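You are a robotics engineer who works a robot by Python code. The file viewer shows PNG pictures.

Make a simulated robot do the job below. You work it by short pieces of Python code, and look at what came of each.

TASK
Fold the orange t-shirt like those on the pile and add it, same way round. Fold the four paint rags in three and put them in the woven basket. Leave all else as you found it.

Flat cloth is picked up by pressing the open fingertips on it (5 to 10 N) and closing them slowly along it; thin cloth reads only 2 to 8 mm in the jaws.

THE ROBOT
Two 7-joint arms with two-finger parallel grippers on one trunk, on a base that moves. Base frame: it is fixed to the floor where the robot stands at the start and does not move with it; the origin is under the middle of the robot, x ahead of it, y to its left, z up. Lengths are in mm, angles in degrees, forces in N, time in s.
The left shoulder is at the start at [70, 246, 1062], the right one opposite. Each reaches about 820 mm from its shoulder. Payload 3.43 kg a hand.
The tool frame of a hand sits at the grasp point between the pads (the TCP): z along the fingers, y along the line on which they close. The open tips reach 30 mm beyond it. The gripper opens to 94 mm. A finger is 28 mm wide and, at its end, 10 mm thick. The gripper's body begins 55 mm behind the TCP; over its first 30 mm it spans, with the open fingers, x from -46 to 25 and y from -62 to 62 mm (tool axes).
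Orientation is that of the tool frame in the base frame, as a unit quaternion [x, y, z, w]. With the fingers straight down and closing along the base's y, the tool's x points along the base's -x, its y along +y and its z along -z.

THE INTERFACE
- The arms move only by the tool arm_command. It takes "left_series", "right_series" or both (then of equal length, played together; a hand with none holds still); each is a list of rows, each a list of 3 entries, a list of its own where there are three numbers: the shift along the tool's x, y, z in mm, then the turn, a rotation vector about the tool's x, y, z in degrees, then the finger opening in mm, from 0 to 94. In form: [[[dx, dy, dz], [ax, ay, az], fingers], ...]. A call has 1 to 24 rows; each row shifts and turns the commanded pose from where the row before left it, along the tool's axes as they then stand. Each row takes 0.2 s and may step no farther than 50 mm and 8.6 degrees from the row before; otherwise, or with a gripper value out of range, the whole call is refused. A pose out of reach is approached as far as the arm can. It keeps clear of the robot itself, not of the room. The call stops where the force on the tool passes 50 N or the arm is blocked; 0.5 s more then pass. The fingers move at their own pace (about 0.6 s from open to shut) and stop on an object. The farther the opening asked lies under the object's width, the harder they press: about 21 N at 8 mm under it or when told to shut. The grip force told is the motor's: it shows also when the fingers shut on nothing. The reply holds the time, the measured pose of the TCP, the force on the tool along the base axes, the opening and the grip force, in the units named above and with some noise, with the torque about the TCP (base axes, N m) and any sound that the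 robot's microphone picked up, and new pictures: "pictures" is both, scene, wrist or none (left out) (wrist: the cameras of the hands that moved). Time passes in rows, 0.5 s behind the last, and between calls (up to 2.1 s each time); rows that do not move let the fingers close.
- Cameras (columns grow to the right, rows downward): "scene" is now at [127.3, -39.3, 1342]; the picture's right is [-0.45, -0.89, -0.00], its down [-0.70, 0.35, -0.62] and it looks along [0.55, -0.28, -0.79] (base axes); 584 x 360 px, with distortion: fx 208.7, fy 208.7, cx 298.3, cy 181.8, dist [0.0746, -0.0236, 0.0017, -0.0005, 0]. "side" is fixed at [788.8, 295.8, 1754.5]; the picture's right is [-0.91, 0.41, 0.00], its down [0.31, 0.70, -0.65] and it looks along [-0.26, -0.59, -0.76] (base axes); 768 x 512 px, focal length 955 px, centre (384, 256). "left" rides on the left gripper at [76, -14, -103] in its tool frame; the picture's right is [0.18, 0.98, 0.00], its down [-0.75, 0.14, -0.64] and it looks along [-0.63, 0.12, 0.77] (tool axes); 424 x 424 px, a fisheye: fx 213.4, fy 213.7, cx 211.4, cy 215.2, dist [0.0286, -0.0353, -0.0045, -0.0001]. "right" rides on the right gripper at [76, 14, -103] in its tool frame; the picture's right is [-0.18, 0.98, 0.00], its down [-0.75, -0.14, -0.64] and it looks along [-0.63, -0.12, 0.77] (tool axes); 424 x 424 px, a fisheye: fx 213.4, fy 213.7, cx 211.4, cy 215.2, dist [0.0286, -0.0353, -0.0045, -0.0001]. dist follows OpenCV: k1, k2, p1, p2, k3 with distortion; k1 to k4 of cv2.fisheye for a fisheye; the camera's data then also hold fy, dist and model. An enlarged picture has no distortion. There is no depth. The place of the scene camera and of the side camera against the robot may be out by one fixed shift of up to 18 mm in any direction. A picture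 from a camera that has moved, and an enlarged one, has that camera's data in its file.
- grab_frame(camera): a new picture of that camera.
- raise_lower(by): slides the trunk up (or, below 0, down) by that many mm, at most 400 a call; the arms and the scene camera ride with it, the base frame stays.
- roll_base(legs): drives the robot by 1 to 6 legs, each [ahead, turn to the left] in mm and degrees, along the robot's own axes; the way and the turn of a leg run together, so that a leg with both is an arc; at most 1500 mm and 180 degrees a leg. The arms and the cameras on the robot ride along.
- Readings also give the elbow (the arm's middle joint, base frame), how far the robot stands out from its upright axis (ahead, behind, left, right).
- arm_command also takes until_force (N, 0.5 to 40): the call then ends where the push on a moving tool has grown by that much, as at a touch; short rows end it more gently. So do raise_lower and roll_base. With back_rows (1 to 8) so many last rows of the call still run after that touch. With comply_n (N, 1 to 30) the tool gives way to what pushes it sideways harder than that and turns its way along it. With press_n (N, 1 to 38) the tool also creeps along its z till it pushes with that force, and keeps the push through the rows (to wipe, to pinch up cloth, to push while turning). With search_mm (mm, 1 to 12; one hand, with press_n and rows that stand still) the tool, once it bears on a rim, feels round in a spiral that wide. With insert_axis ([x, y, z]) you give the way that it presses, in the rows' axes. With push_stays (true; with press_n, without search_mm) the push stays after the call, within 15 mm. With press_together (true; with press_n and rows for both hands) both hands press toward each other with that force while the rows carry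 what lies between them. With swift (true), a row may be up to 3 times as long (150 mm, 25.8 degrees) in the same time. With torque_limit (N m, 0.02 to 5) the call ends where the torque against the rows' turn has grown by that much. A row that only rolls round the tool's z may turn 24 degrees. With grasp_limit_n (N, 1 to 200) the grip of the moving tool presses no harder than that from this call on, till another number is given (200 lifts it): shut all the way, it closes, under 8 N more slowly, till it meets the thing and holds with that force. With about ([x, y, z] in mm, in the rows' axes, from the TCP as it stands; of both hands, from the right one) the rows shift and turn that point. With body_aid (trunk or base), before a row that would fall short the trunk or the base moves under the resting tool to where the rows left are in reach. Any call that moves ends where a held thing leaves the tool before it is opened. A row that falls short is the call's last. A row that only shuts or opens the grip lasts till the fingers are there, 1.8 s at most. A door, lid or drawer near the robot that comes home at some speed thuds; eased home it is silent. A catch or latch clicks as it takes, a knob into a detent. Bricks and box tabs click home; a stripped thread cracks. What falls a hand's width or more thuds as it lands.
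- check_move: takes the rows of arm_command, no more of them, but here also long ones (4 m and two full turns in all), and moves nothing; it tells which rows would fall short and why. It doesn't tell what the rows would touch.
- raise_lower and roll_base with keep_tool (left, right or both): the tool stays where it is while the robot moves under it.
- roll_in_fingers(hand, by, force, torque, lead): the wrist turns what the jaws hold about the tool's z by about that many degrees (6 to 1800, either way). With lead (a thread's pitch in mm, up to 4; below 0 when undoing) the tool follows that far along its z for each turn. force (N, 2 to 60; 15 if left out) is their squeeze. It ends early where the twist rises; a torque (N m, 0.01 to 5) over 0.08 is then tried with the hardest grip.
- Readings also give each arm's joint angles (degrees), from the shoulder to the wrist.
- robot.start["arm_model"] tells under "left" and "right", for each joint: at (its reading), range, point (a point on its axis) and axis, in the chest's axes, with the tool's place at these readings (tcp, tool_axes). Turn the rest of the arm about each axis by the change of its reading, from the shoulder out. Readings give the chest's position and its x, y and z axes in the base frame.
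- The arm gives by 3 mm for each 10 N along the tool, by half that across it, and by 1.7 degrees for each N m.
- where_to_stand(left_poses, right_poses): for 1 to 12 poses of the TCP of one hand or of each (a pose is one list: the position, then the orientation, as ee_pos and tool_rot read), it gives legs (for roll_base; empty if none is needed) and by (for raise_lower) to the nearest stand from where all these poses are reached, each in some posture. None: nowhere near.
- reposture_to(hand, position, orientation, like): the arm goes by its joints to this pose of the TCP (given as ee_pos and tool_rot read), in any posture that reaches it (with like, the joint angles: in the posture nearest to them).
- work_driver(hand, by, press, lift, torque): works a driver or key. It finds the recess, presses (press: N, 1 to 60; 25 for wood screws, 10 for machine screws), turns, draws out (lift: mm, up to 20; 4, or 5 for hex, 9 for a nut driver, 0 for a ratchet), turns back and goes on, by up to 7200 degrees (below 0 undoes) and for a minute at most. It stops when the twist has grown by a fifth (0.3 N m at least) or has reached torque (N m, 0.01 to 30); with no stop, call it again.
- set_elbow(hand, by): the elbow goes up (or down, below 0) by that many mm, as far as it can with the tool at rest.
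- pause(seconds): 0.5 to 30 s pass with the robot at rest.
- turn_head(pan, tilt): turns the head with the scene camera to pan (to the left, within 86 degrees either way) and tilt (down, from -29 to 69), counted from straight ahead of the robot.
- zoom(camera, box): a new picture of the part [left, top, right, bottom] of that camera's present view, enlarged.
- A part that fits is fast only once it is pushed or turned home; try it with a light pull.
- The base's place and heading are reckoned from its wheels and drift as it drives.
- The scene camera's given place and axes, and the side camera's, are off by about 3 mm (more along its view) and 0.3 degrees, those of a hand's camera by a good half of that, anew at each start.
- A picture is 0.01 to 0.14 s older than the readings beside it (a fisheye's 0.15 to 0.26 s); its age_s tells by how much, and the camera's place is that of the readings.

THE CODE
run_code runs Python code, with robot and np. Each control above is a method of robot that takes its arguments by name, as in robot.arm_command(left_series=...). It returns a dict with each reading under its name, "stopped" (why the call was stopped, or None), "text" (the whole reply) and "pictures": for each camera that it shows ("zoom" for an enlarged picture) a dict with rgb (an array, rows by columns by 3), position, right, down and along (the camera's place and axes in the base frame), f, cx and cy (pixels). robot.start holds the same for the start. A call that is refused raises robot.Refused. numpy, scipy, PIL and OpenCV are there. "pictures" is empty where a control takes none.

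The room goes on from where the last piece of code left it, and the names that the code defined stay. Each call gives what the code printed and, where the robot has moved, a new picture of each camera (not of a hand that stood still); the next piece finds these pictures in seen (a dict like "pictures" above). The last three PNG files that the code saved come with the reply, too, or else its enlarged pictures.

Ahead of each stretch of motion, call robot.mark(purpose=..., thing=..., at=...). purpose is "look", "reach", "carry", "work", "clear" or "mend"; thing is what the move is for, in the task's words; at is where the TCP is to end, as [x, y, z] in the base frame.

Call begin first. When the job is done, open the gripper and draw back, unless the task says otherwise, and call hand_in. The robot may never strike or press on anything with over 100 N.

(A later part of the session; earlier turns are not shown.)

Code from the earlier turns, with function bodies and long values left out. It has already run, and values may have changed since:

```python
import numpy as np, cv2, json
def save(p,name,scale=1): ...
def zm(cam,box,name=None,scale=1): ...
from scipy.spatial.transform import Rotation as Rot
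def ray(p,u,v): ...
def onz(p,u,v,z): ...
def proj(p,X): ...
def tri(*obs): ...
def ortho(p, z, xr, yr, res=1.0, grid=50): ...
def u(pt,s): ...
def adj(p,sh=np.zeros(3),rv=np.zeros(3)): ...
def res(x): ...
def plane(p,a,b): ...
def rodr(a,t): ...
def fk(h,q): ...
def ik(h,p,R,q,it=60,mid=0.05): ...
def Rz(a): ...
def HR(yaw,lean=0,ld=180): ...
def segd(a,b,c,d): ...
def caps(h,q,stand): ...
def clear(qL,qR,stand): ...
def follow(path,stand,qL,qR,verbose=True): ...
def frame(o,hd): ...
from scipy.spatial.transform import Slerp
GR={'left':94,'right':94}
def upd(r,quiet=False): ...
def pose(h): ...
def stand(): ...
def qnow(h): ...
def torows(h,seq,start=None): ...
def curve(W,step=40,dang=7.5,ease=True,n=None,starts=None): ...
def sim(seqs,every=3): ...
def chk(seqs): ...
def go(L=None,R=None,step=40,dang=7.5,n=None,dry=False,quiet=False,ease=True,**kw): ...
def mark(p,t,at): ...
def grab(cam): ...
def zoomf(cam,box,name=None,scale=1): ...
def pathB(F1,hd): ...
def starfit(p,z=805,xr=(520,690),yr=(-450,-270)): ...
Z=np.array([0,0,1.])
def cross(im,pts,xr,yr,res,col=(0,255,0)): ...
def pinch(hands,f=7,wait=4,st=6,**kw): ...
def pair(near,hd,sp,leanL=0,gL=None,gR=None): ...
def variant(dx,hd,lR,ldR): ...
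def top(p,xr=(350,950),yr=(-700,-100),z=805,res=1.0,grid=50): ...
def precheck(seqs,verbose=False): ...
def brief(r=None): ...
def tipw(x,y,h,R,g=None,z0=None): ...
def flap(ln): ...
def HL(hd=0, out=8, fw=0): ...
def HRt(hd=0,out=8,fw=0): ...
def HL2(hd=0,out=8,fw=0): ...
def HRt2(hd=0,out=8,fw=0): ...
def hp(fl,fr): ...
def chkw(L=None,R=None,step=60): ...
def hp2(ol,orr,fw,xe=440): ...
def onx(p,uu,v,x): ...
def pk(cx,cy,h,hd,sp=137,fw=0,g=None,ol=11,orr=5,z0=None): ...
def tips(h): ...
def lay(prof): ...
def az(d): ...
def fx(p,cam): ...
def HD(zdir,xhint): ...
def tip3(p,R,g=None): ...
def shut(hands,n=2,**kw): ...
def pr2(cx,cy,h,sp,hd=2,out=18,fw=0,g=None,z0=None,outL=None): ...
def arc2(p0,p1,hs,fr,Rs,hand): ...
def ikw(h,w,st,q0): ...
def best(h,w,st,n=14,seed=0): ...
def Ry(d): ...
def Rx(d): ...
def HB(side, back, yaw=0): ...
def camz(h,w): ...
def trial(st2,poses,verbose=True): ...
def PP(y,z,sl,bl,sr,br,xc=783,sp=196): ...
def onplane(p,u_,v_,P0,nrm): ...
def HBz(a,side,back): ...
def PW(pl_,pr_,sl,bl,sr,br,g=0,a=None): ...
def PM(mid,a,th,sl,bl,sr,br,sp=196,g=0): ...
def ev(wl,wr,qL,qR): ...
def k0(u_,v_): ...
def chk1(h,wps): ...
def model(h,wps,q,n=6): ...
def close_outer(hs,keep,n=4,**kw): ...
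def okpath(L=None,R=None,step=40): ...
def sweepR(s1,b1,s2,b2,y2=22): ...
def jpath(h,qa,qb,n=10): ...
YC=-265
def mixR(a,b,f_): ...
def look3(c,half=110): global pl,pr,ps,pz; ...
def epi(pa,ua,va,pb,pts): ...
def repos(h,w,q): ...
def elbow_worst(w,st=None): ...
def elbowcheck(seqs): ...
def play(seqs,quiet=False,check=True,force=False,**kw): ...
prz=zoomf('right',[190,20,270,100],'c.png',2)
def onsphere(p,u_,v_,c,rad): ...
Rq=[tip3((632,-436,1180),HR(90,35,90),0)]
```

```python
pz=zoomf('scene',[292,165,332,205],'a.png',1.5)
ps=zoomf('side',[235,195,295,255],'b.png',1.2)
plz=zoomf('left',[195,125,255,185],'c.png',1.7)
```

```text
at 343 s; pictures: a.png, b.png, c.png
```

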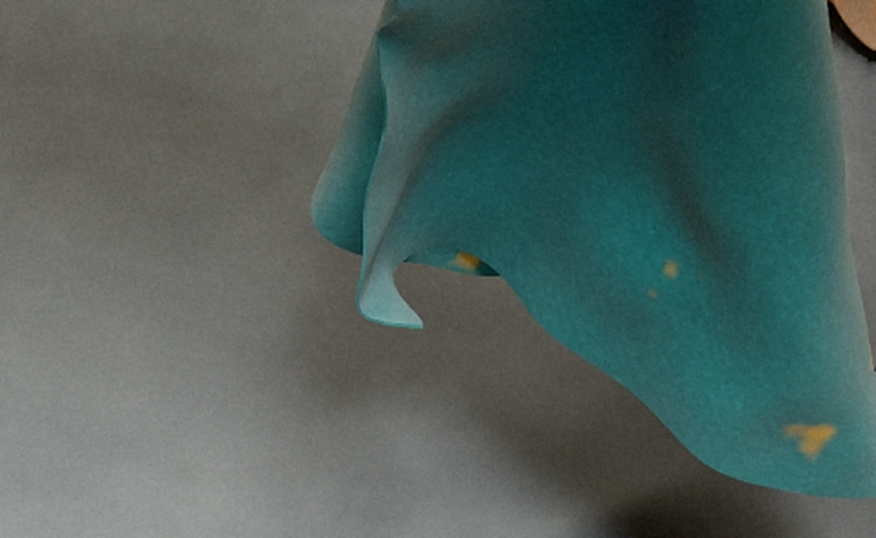

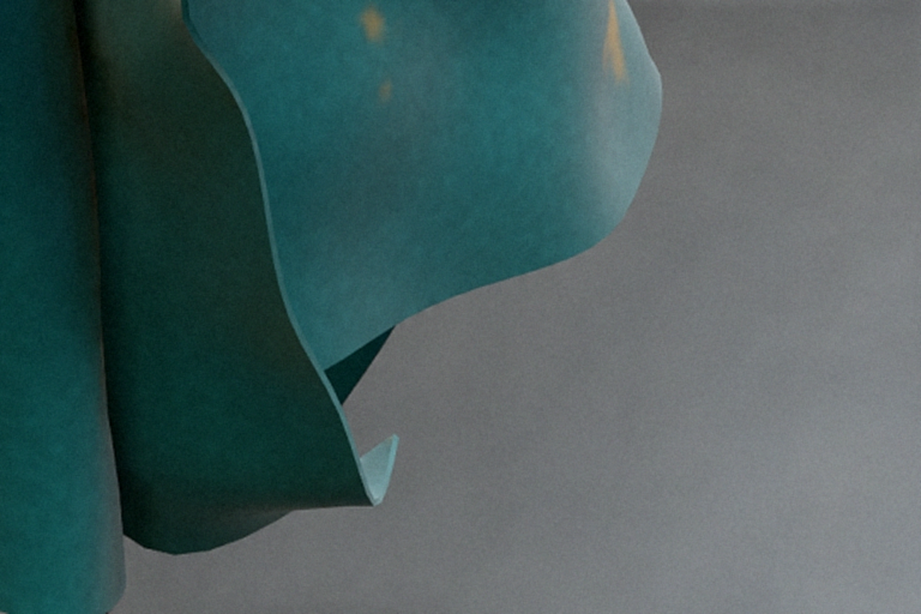

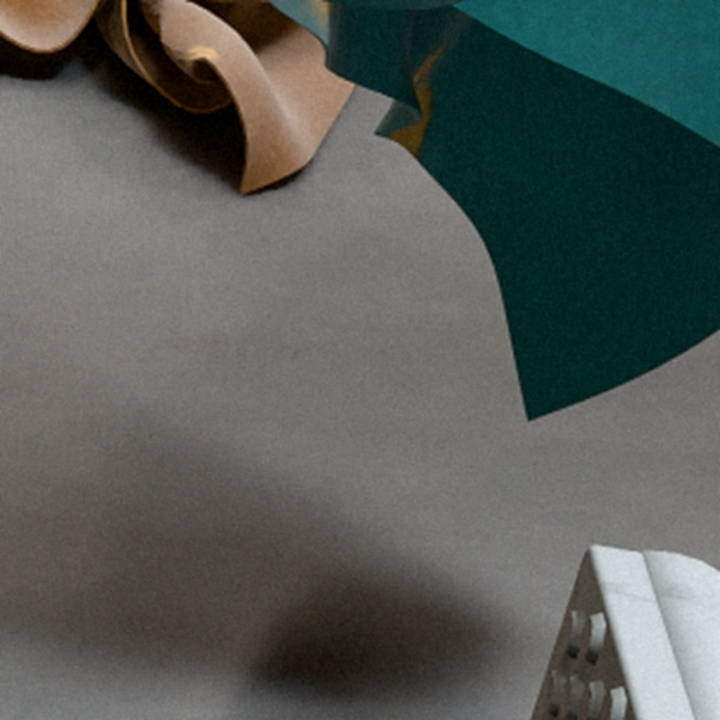

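```python
print('tip',tri((pz,423/1.5,328/1.5),(ps,395/1.2,436/1.2)))
print('bend',tri((pz,359/1.5,313/1.5),(ps,377/1.2,503/1.2)))
edge_s=[(377/1.2,503/1.2),(345/1.2,410/1.2),(290/1.2,315/1.2),(268/1.2,220/1.2),(245/1.2,115/1.2),(185/1.2,20/1.2)]
for q in ((362,260),(366,200),(383,130),(379,40)): print('edge',epi(pz,q[0]/1.5,q[1]/1.5,ps,edge_s))
hem_s=[(377/1.2,503/1.2),(295/1.2,510/1.2),(230/1.2,545/1.2),(175/1.2,553/1.2),(125/1.2,535/1.2)]
for q in ((397,270),(420,252),(470,250),(510,285)): print('hem',epi(pz,q[0]/1.5,q[1]/1.5,ps,hem_s))
print(tips('right').round())
```

```text
tip (array([ 622.8, -409.2,  970.8]), [2.1, 2.1])
bend (array([ 628.7, -396.5,  975.9]), [2.2, 2.2])
edge (array([ 631.2, -396.7,  988.5]), 0.1)
edge (array([ 634.4, -398.7, 1004.3]), 0.0)
edge (array([ 635.7, -402.4, 1023.7]), 0.1)
edge (array([ 639.4, -402.3, 1047.4]), 0.1)
hem (array([ 643.6, -412.1,  961.8]), 0.0)
hem (array([ 650.2, -421.4,  955.6]), 0.0)
hem (array([ 651.1, -434.1,  945.9]), 1.9)
hem (array([ 648.4, -445. ,  931.7]), 0.6)
[ 632. -436. 1180.]
at 343 s; pictures: none, as the robot has not moved
```

```python
GG=HD((0.42,-0.9,-0.1),Z); C=np.array([636,-411,980.])
Lq=[tip3(C-GG[:,2]*52,GG,40),tip3(C,GG,40)]
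mark('reach','teal paint rag',Lq[-1][0])
go(L=Lq,step=28,quiet=True)
shut(['left'],1)
pz=zoomf('scene',[270,150,350,220],'a.png',1.5)
ps=zoomf('side',[215,175,335,275],'b.png',1.2)
plz=zoomf('left',[160,90,280,210],'c.png',1.7)
```

```text
t=345.9 stopped=None
  l p=[623.2, -384.7, 982.8] F=[-0.6, 2.3, -3.4] grip=1.9 gf=21
  r p=[632.0, -419.4, 1204.4] F=[0.5, -0.1, 0.4] grip=1.9 gf=21
  stops so far: 1
at 346 s; pictures: scene, left, side, a.png, b.png, c.png
```

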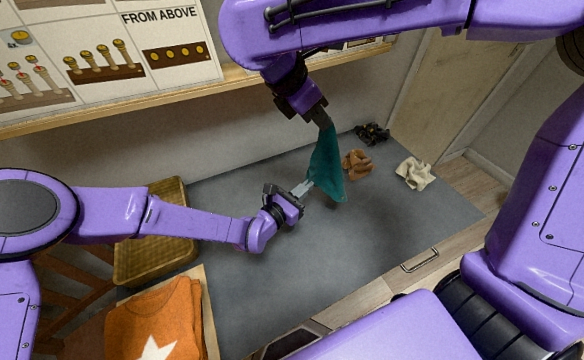

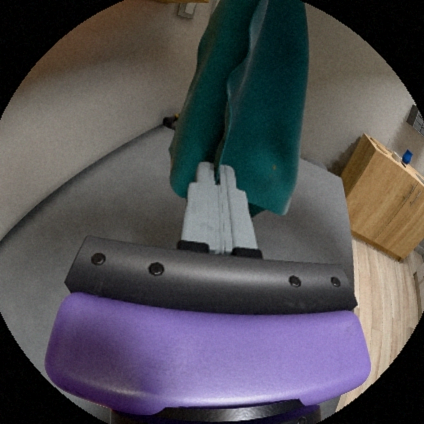

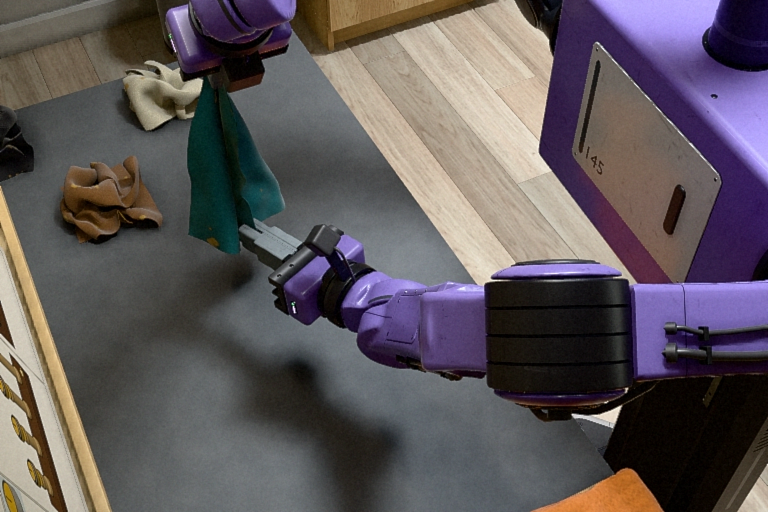

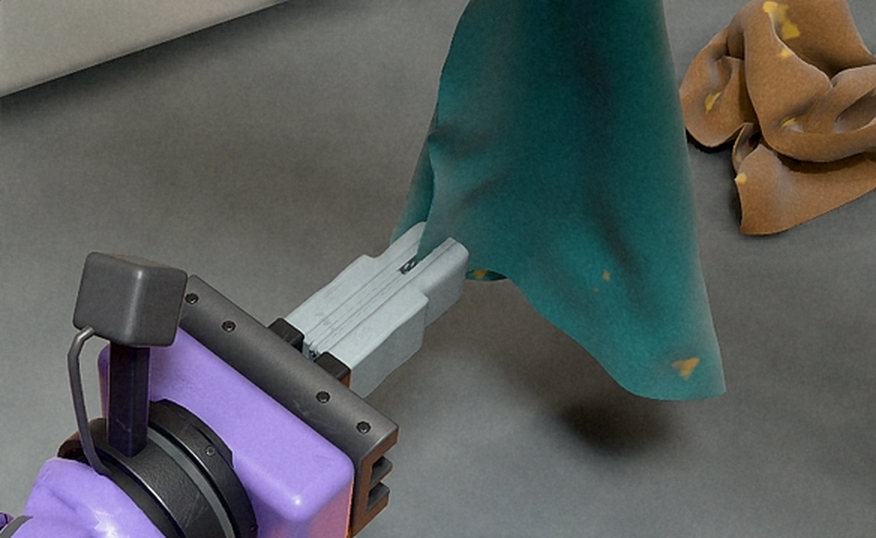

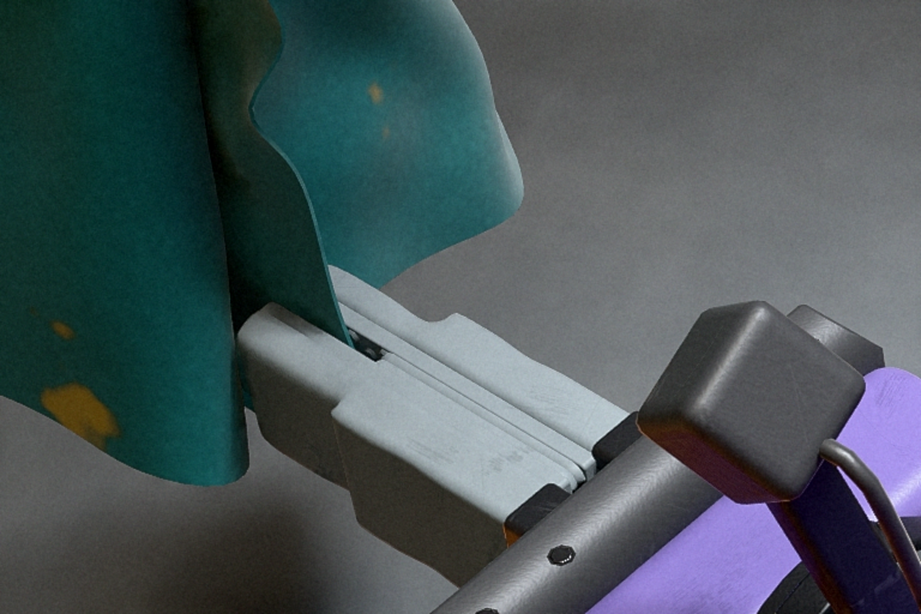

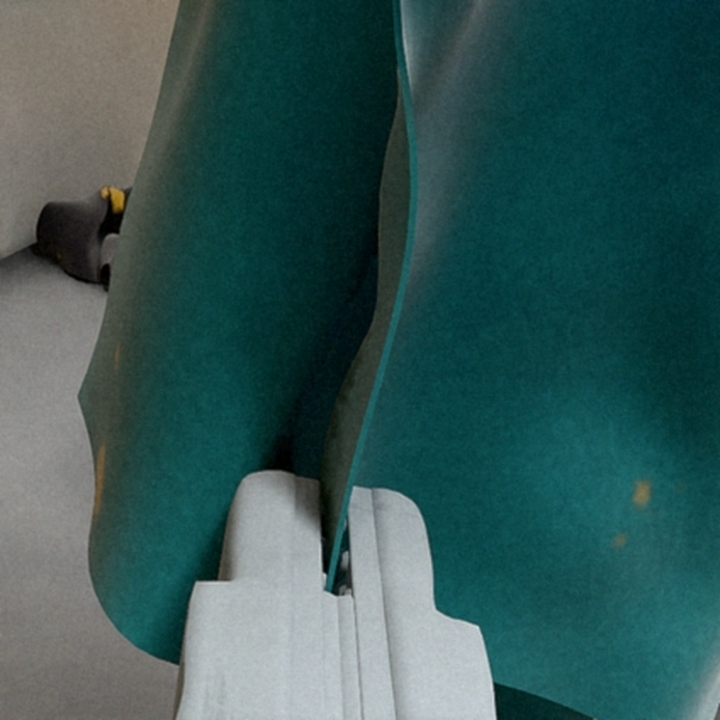

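```python
import inspect
print(tips('left'),tips('right'))
```

```text
[ 635.78127105 -411.7793403   979.89811303] [ 631.86581546 -436.52951159 1179.77152406]
at 346 s; pictures: none, as the robot has not moved
```

```python
p=grab('scene'); save(p,'s.png') if False else None
from PIL import Image
Image.fromarray(p['rgb']).resize((1168,720)).save('s.png')
q=grab('side'); Image.fromarray(q['rgb']).save('side.png')
print(pose('left'),pose('right'),GR)
print(np.degrees(qnow('left')).round(),np.degrees(qnow('right')).round())
```

```text
(array([ 623.2, -384.7,  982.8]), array([[ 0.03899191, -0.906975  ,  0.4193757 ],
       [-0.08854373, -0.42118   , -0.90264468],
       [ 0.99530882, -0.00193725, -0.09672957]])) (array([ 632. , -419.4, 1204.4]), array([[-8.00504318e-05, -9.99989994e-01, -4.47281788e-03],
       [-8.20957203e-01,  2.61965038e-03, -5.70983720e-01],
       [ 5.70989724e-01,  3.62628456e-03, -8.20949198e-01]])) {'left': 0, 'right': 0.0}
[110.  -5.  42. 105. 160. -61.  -7.] [ 158.   17.   37.  101.  -14. -119.   -8.]
at 346 s; pictures: s.png, side.png
```

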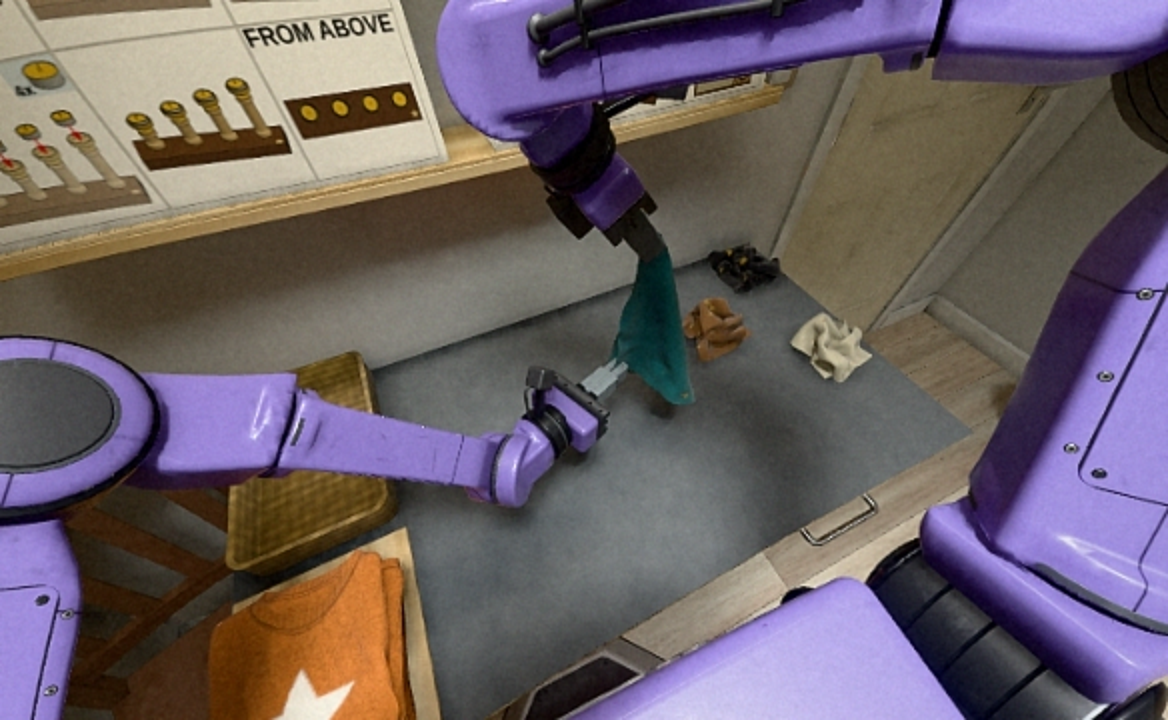

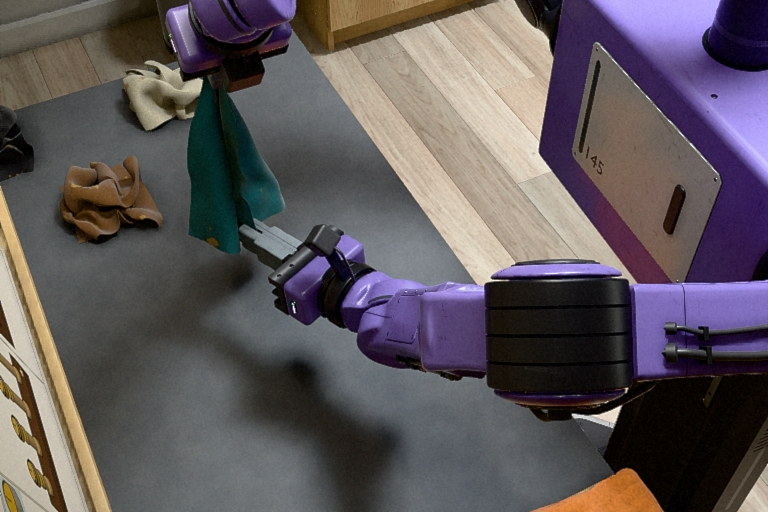

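```python
def swing_wps(cx,cy,h,sp,outL=10,out=20,K=4):
    Lf,Rf=pr2(cx,cy,h,sp,out=out,outL=outL,g=0)
    tl0,tr0=tips('left'),tips('right'); tl1=Lf[0]+Lf[1][:,2]*30; tr1=Rf[0]+Rf[1][:,2]*30
    m0,m1=(tl0+tr0)/2,(tl1+tr1)/2; d0,d1=tl0-tr0,tl1-tr1
    n0,n1=np.linalg.norm(d0),np.linalg.norm(d1); u0,u1=d0/n0,d1/n1; om=np.arccos(u0@u1)
    sl=Slerp([0,1],Rot.from_matrix([pose('left')[1],Lf[1]])); sr=Slerp([0,1],Rot.from_matrix([pose('right')[1],Rf[1]]))
    L=[];R=[]
    for k in range(1,K+1):
        s=k/K; u=(np.sin((1-s)*om)*u0+np.sin(s*om)*u1)/np.sin(om); n=n0+(n1-n0)*s-(8*np.sin(np.pi*s)); m=m0+(m1-m0)*s
        L.append(tip3(m+u*n/2,sl(s).as_matrix(),0)); R.append(tip3(m-u*n/2,sr(s).as_matrix(),0))
    return L,R
L,R=swing_wps(745,YC,262,206)
print(okpath(L,R,35))
s=curve({'left':L,'right':R},35,7.5,True); print(elbowcheck(s))
print([round(np.linalg.norm((a[0]+a[1][:,2]*30)-(b[0]+b[1][:,2]*30))) for a,b in zip(s['left'],s['right'])])
```

```text
12
([37, 59, 74, 92, 134, 171, 176, 172, 162, 146, 132, 125], [127, 148, 167, 181, 189, 192, 190, 184, 173, 158, 145, 138])
[200, 198, 197, 197, 196, 196, 197, 198, 200, 203, 205, 206]
at 346 s; pictures: scene, side
```

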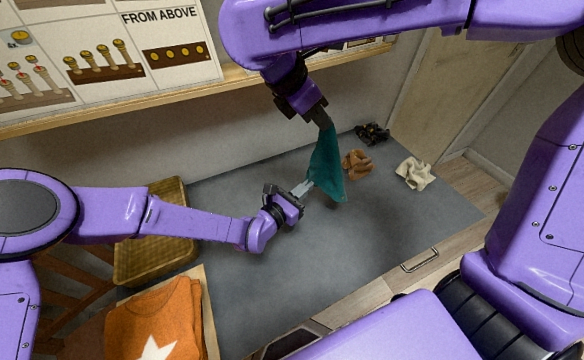

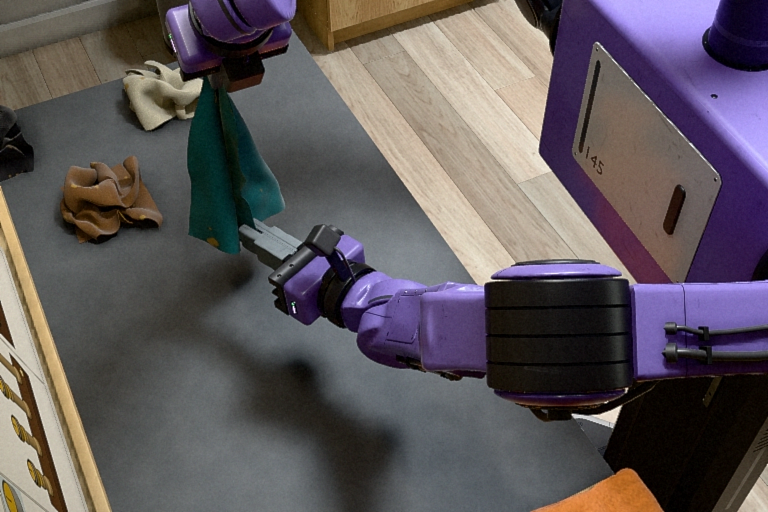

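```python
mark('work','teal paint rag',R[-1][0])
r=go(L,R,step=35)
look3((745,YC,950),150)
```

```text
t=349.5 stopped=None
  l p=[741.3, -156.7, 1093.9] F=[-1.0, -2.4, -1.5] grip=1.9 gf=21
  r p=[749.3, -377.6, 1092.6] F=[-1.4, 1.7, 0.5] grip=1.9 gf=21
  stops so far: 1
Traceback (most recent call last):
  File "code170", line 3, in <module>
    look3((745,YC,950),150)
    ~~~~~^^^^^^^^^^^^^^^^^^
  File "code147", line 4, in look3
    uv=proj(grab('side'),np.array([c],float))[0]; uv[1]=min(uv[1],512-half); ps=zoomf('side',[uv[0]-half*1.4,uv[1]-half,uv[0]+half*1.4,uv[1]+half],'b.png',1.3)
                                                                                ~~~~~^^^^^^^^^^^^^^^^^^^^^^^^^^^^^^^^^^^^^^^^^^^^^^^^^^^^^^^^^^^^^^^^^^^^^^^^^^
  File "code13", line 85, in zoomf
    def zoomf(cam,box,name=None,scale=1): return fx(zm(cam,[int(round(b)) for b in box],name,scale),cam)
                                                    ~~^^^^^^^^^^^^^^^^^^^^^^^^^^^^^^^^^^^^^^^^^^^^^
  File "code2", line 3, in zm
    p=robot.zoom(camera=cam,box=box)['pictures']['zoom']
      ~~~~~~~~~~^^^^^^^^^^^^^^^^^^^^
Refused: -16 is not a number from 0 to 768
at 350 s; pictures: scene, right, left, side, a.png
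```

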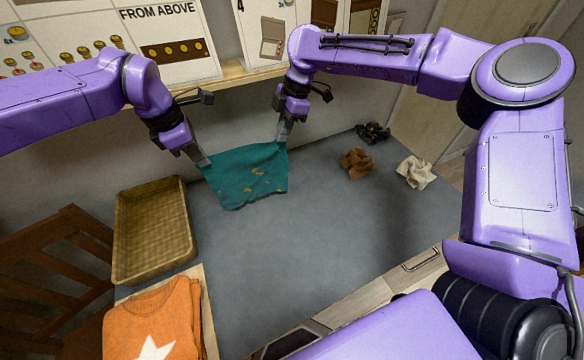

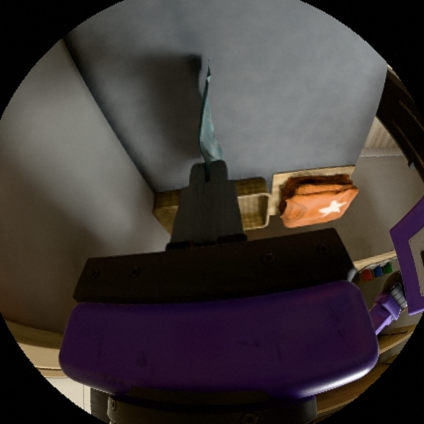

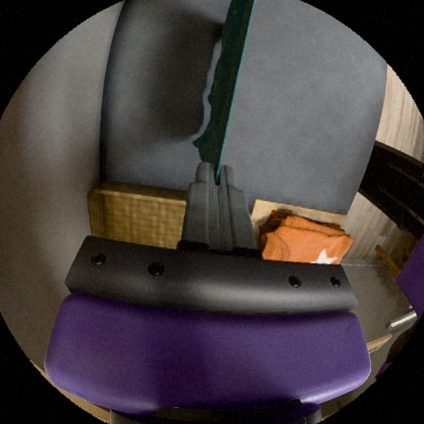

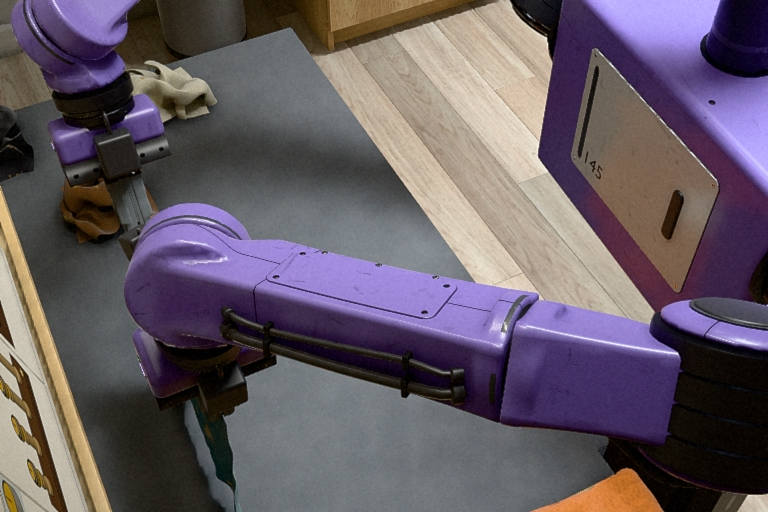

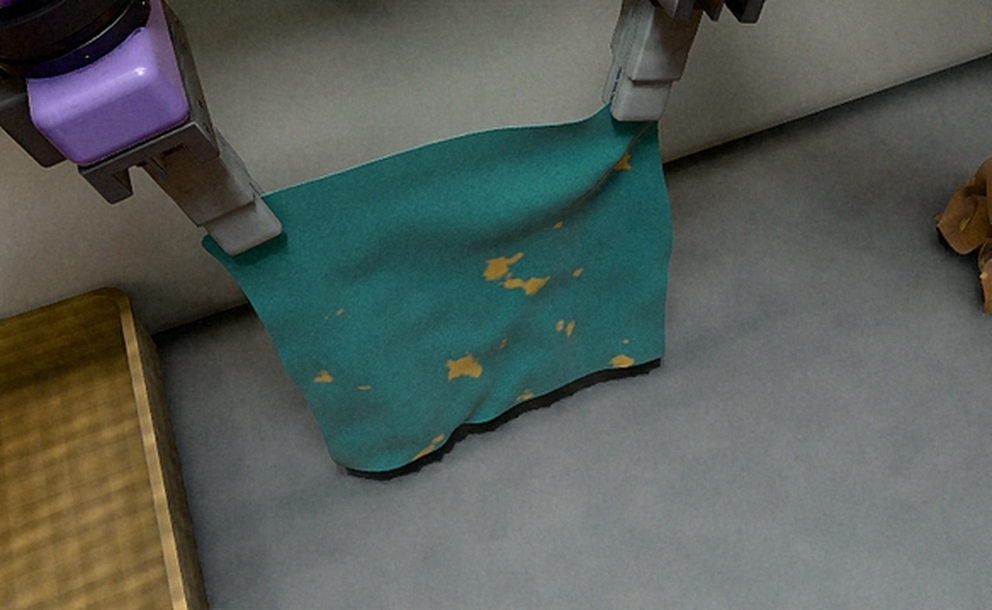

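```python
def look3(c,half=110):
    global pz,ps
    uv=proj(grab('scene'),np.array([c],float))[0]; uv[0]=np.clip(uv[0],70,584-70); uv[1]=np.clip(uv[1],60,300); pz=zoomf('scene',[uv[0]-70,uv[1]-60,uv[0]+70,uv[1]+60],'a.png',1.7)
    uv=proj(grab('side'),np.array([c],float))[0]; uv[1]=np.clip(uv[1],half,512-half); uv[0]=np.clip(uv[0],half*1.4+1,767-half*1.4); ps=zoomf('side',[uv[0]-half*1.4,uv[1]-half,uv[0]+half*1.4,uv[1]+half],'b.png',1.3)
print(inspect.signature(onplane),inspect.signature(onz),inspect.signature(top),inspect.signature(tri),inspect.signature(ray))
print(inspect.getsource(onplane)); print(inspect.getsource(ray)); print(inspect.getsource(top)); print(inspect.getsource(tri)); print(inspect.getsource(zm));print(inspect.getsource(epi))
print(pz['rgb'].shape)
```

```text
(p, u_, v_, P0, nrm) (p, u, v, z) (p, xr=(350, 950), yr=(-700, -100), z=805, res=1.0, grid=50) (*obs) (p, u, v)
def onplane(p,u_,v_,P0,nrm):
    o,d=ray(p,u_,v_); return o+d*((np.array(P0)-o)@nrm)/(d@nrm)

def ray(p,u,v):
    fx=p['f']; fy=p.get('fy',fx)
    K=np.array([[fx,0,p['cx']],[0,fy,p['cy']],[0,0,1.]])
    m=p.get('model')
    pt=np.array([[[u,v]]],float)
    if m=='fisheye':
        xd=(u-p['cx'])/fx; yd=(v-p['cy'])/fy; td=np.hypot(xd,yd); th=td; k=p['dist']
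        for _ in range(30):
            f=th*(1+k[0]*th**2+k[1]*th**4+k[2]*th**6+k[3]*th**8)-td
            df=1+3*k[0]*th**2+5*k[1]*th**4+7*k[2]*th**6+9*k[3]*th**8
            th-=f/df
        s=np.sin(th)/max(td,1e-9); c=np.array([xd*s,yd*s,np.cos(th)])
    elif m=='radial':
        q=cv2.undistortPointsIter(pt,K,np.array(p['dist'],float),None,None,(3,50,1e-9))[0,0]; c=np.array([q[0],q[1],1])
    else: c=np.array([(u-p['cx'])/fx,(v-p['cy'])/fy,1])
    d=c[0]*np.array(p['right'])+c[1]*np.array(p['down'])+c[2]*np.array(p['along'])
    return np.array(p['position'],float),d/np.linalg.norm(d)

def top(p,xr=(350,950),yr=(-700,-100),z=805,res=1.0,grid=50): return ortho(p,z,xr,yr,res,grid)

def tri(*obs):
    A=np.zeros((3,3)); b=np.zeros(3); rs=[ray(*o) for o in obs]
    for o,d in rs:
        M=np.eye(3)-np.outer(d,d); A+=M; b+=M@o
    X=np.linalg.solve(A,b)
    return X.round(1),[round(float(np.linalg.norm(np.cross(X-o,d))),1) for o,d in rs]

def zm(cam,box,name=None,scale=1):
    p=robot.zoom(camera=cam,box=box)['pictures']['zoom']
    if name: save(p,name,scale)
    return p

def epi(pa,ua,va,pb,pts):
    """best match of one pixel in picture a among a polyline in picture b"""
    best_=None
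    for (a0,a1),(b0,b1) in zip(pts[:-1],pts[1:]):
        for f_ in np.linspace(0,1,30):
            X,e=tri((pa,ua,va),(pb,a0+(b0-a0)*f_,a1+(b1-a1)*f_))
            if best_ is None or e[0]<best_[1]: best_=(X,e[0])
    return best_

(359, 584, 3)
at 350 s; pictures: none, as the robot has not moved
```

```python
nrm=np.array([np.cos(np.radians(2)),np.sin(np.radians(2)),0])
for nm,(u,v) in dict(tl=(203,240),tlin=(263,196),bl=(335,462),bl2=(385,471),bm=(500,414),br=(661,358),topmid=(450,140),tr=(610,104),trr=(660,118),ftL=(255,244),ftR=(637,120)).items():
    print(nm,onplane(pz,u/1.7,v/1.7,(745,YC,0),nrm).round())
print(tips('left'),tips('right'))
```

```text
tl [ 741. -139. 1068.]
tlin [ 742. -173. 1083.]
bl [ 741. -142.  851.]
bl2 [ 742. -168.  821.]
bm [ 745. -253.  836.]
br [ 749. -374.  829.]
topmid [ 745. -268. 1083.]
tr [ 748. -356. 1074.]
trr [ 749. -385. 1053.]
ftL [ 741. -160. 1055.]
ftR [ 749. -371. 1057.]
[ 741.51290628 -161.97786938 1064.36868161] [ 749.08031762 -367.2821308  1064.43098662]
at 350 s; pictures: none, as the robot has not moved
```

```python
def P2(cx,h,sp=206,fw=0,g=0,outL=10,out=20,cy=None,hd=2):
    cy=YC+(cx-745)*np.tan(np.radians(hd)) if cy is None else cy
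    return pr2(cx,cy,h,sp,hd=hd,out=out,outL=outL,fw=fw,g=g)
W=[P2(735,228),P2(700,203,fw=-4),P2(640,153,fw=-10),P2(575,85,fw=-16),P2(530,34,fw=-18),P2(510,16,fw=-15)]
L=[w[0] for w in W]; R=[w[1] for w in W]
print(okpath(L,R,32), elbowcheck(curve({'left':L,'right':R},32,7.5,True)))
```

```text
13 ([119, 129, 147, 160, 168, 171, 170, 166, 157, 146, 133, 127, 126], [141, 149, 167, 180, 190, 197, 201, 203, 203, 202, 202, 201, 201])
at 352 s; pictures: scene, side
```

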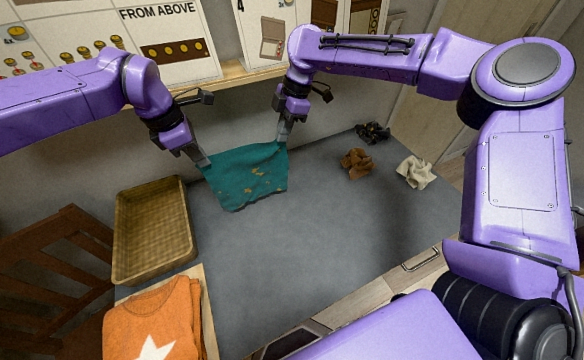

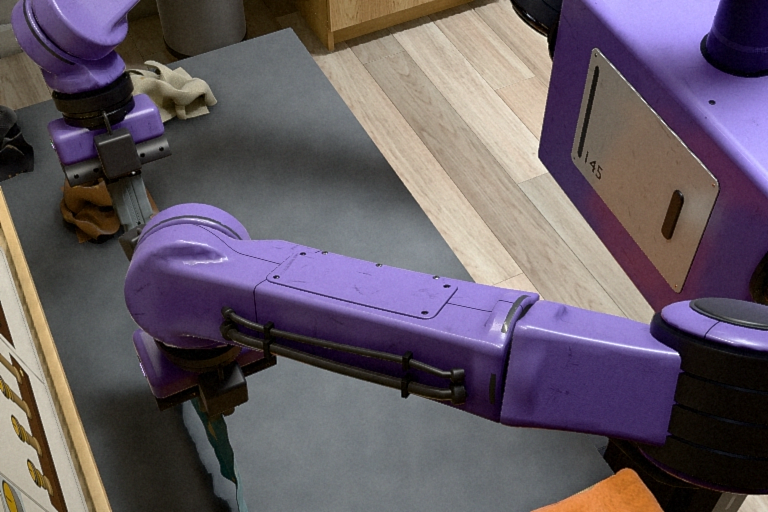

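```python
W=[P2(735,228),P2(700,203,fw=-2),P2(640,153,fw=-5),P2(575,86,fw=-7),P2(532,38,fw=-6),P2(514,22,fw=-3)]
L=[w[0] for w in W]; R=[w[1] for w in W]
mark('work','teal paint rag',R[-1][0])
r=go(L,R,step=32)
look3((630,YC,805),130)
top(pz,(470,800),(-430,-110),805,0.5).save('t.png') if hasattr(top(pz,(470,800),(-430,-110),805,0.5),'save') else Image.fromarray(top(pz,(470,800),(-430,-110),805,0.5)).save('t.png')
```

```text
t=354.9 stopped=None
  l p=[508.0, -165.3, 853.5] F=[0.1, -2.5, -0.6] grip=1.9 gf=21
  r p=[514.4, -386.8, 852.6] F=[-0.3, 2.6, 0.4] grip=1.9 gf=21
  stops so far: 1
at 355 s; pictures: scene, right, left, side, a.png, b.png, t.png
```

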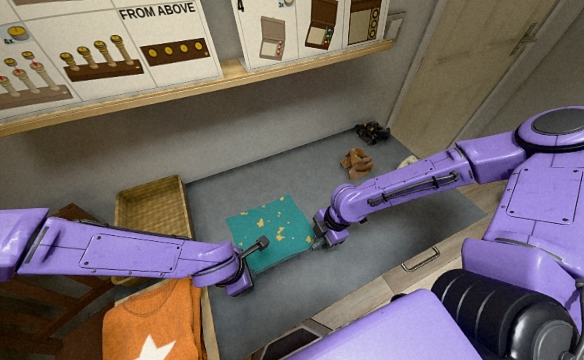

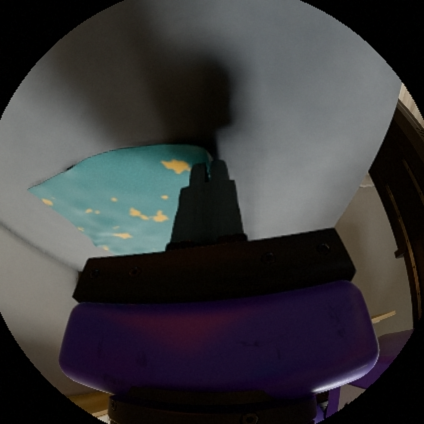

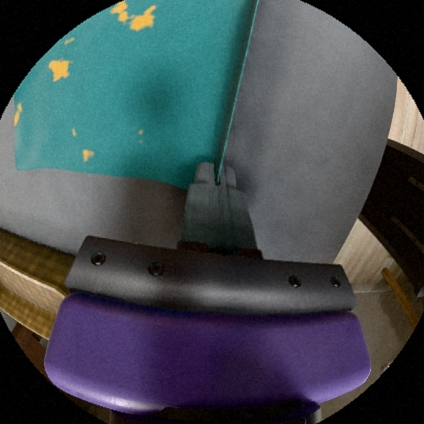

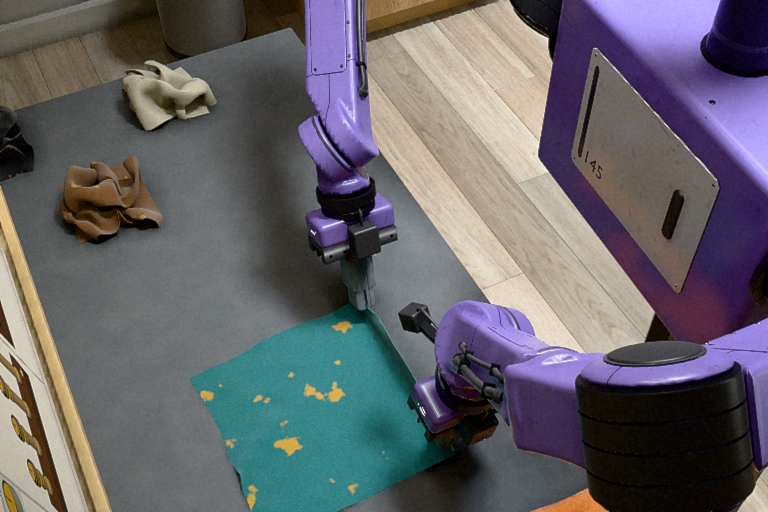

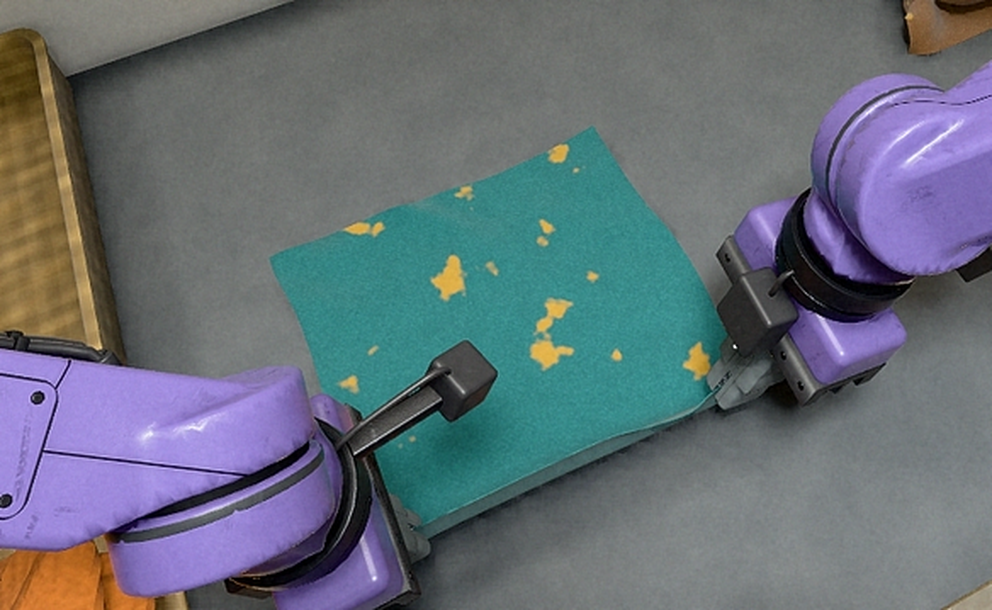

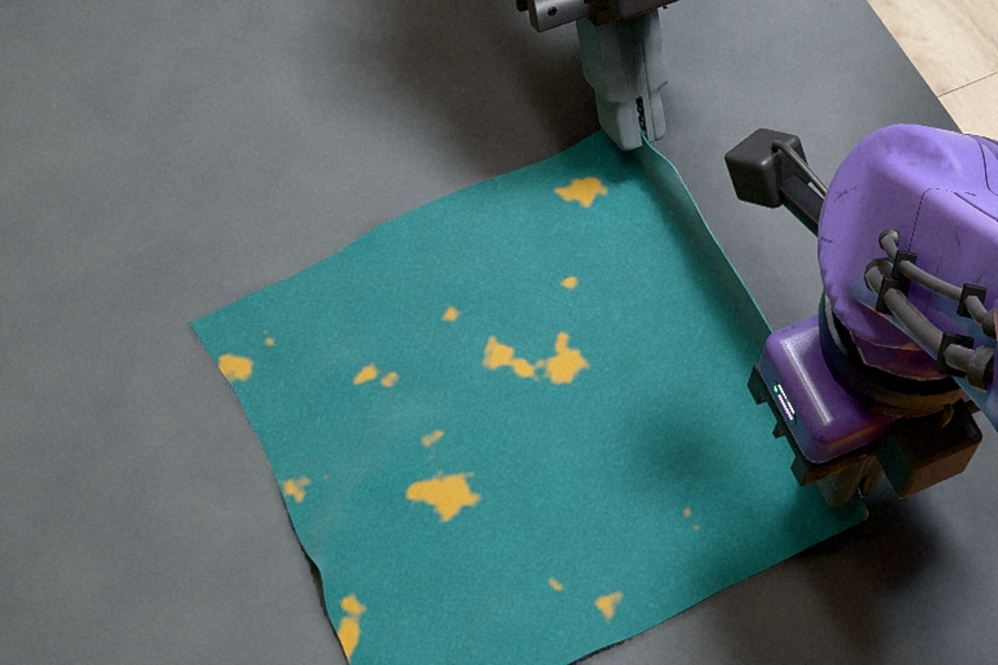

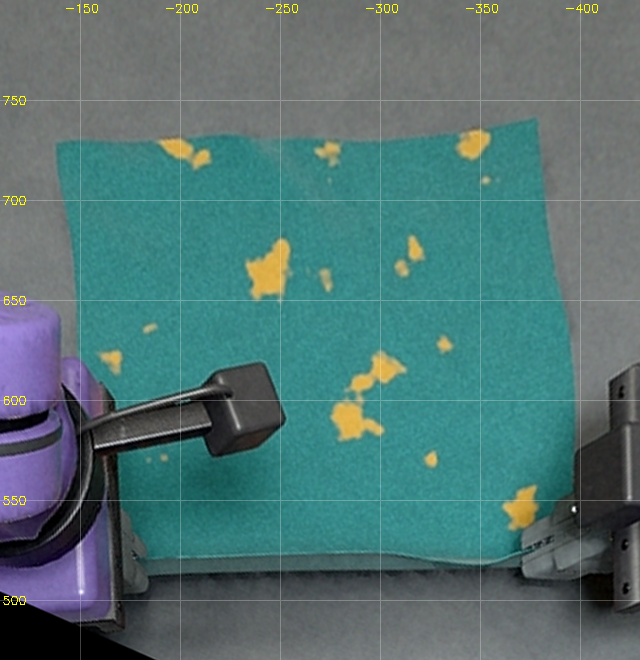

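```python
W=[P2(526,44,fw=4),P2(554,62,fw=14),P2(590,62,fw=22),P2(620,42,fw=28),P2(640,15,fw=32)]
L=[w[0] for w in W]; R=[w[1] for w in W]
print(okpath(L,R,26))
mark('work','teal paint rag',R[-1][0])
r=go(L,R,step=26)
look3((630,YC,805),130)
def topz(p,xr,yr,z=805,res=0.5,name='t.png'):
    t=top(p,xr,yr,z,res); (t if hasattr(t,'save') else Image.fromarray(t)).save(name)
topz(pz,(470,800),(-430,-110))
```

```text
9
t=357.3 stopped=None
  l p=[652.2, -160.3, 842.3] F=[-0.5, -2.6, -0.8] grip=1.9 gf=21
  r p=[659.2, -382.0, 840.4] F=[-1.0, 1.0, 1.0] grip=1.9 gf=22
  stops so far: 1
at 357 s; pictures: scene, right, left, side, a.png, b.png, t.png
```

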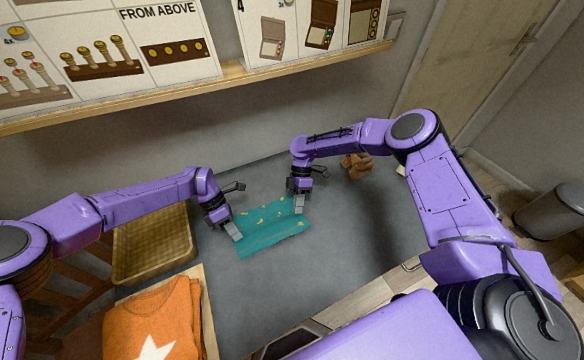

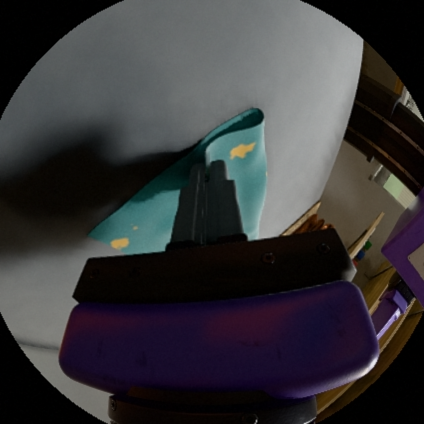

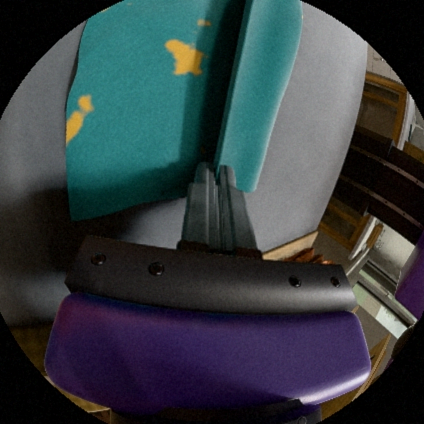

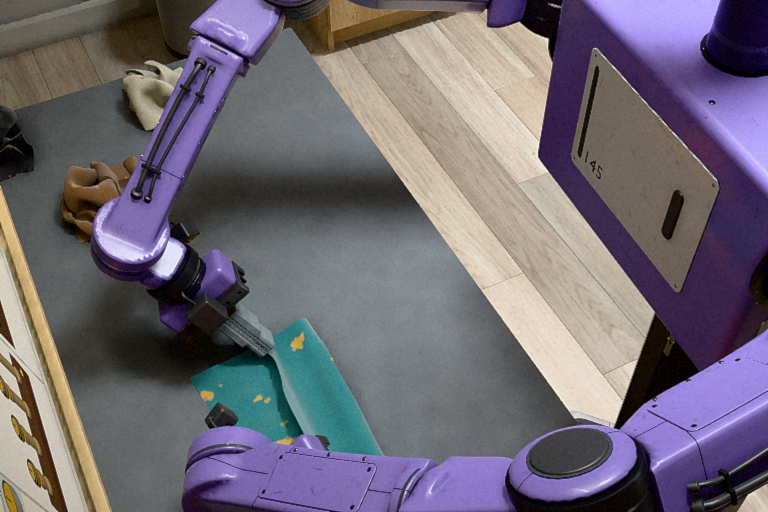

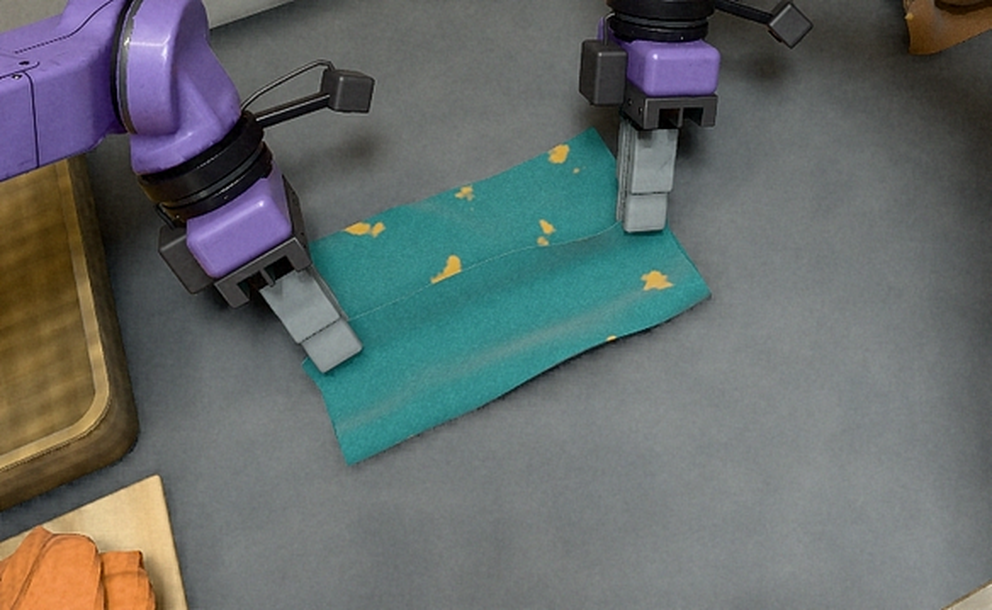

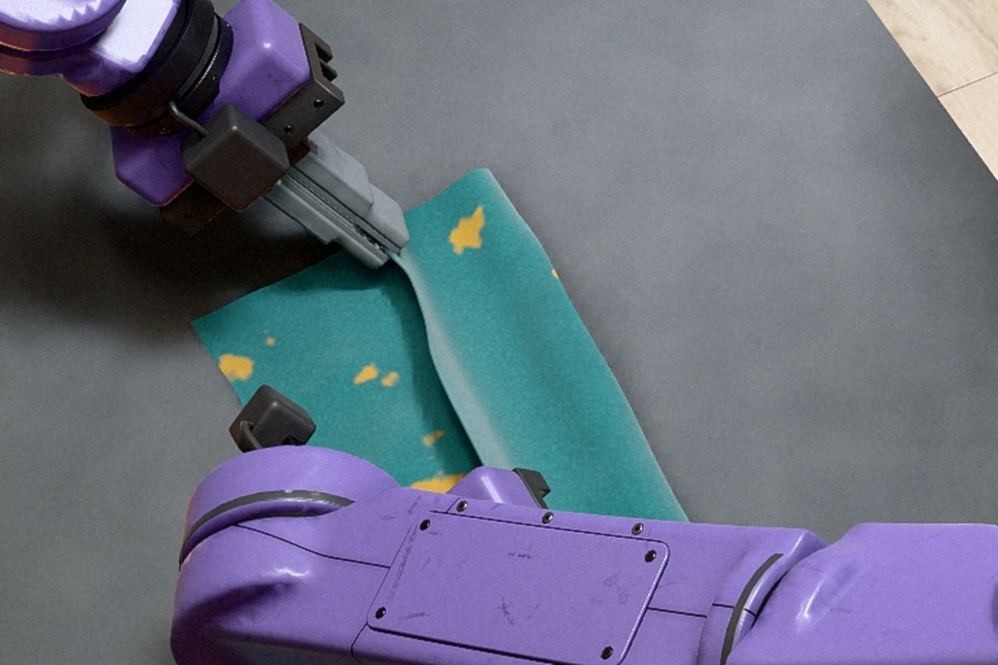

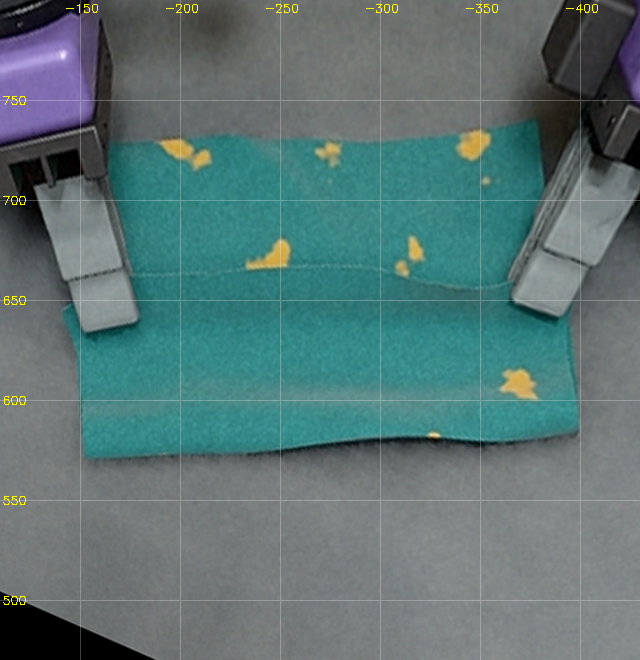

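```python
mark('clear','teal paint rag',P2(672,44)[1][0])
W=[P2(644,14,fw=30,g=14),P2(662,19,fw=24,g=20),P2(672,44,fw=16,g=26)]
Wn=[pr2(630,-273,56,200,hd=2,out=8,outL=5,fw=6,g=36),pr2(591,-275,34,196,hd=2,out=2,fw=0,g=42)]
s=curve({'left':[w[0] for w in W+Wn],'right':[w[1] for w in W+Wn]},22,7.5,True)
for a in s['left']: print((a[0]+a[1][:,2]*30).round(),round(a[2]))
```

```text
[ 642. -165.  816.] 15
[ 659. -165.  822.] 20
[ 667. -165.  843.] 25
[ 663. -166.  852.] 29
[ 642. -170.  857.] 33
[ 622. -174.  858.] 37
[ 605. -176.  851.] 39
[ 593. -177.  841.] 41
[ 588. -177.  836.] 42
at 357 s; pictures: none, as the robot has not moved
```

```python
def goseq(parts,**kw):
    """parts: list of (L,R,step[,n]) played as one flowing call"""
    seq={}; st={}; G0=dict(GR)
    for prt in parts:
        L,R,step=prt[:3]; n=prt[3] if len(prt)>3 else None; W={}
        if L: W['left']=L
        if R: W['right']=R
        s=curve(W,step,7.5,len(prt)<5 or prt[4],n,st)
        for h in s:
            seq.setdefault(h,[]).extend(s[h]); st[h]=(s[h][-1][0],s[h][-1][1]); GR[h]=s[h][-1][2]
    GR.update(G0)
    if kw.pop('dry',False): return seq
    return play(seq,**kw)
LR=lambda W:([w[0] for w in W],[w[1] for w in W])
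a=LR([P2(641,14,fw=31.5,g=14)]); b=LR([P2(645,14,fw=30,g=15),P2(662,19,fw=24,g=20),P2(672,44,fw=16,g=26)]+Wn)
sq=goseq([a+(20,1),b+(22,None)],dry=True)
for x in sq['left']: print((x[0]+x[1][:,2]*30).round(),round(x[2]))
r=play(sq)
look3((630,YC,805),130); topz(pz,(470,800),(-430,-110))
```

```text
[ 637. -166.  816.] 14
[ 644. -165.  816.] 16
[ 659. -165.  822.] 20
[ 667. -165.  843.] 25
[ 663. -166.  852.] 29
[ 642. -170.  857.] 33
[ 622. -174.  858.] 37
[ 605. -176.  851.] 39
[ 593. -177.  841.] 41
[ 588. -177.  836.] 42
t=360.0 stopped=None
  l p=[587.4, -175.1, 865.8] F=[0.1, -0.2, -0.7] grip=40.9 gf=0
  r p=[595.1, -373.7, 866.4] F=[-0.2, -0.8, 0.1] grip=42.2 gf=0
  stops so far: 1
at 360 s; pictures: scene, right, left, side, a.png, b.png, t.png
```

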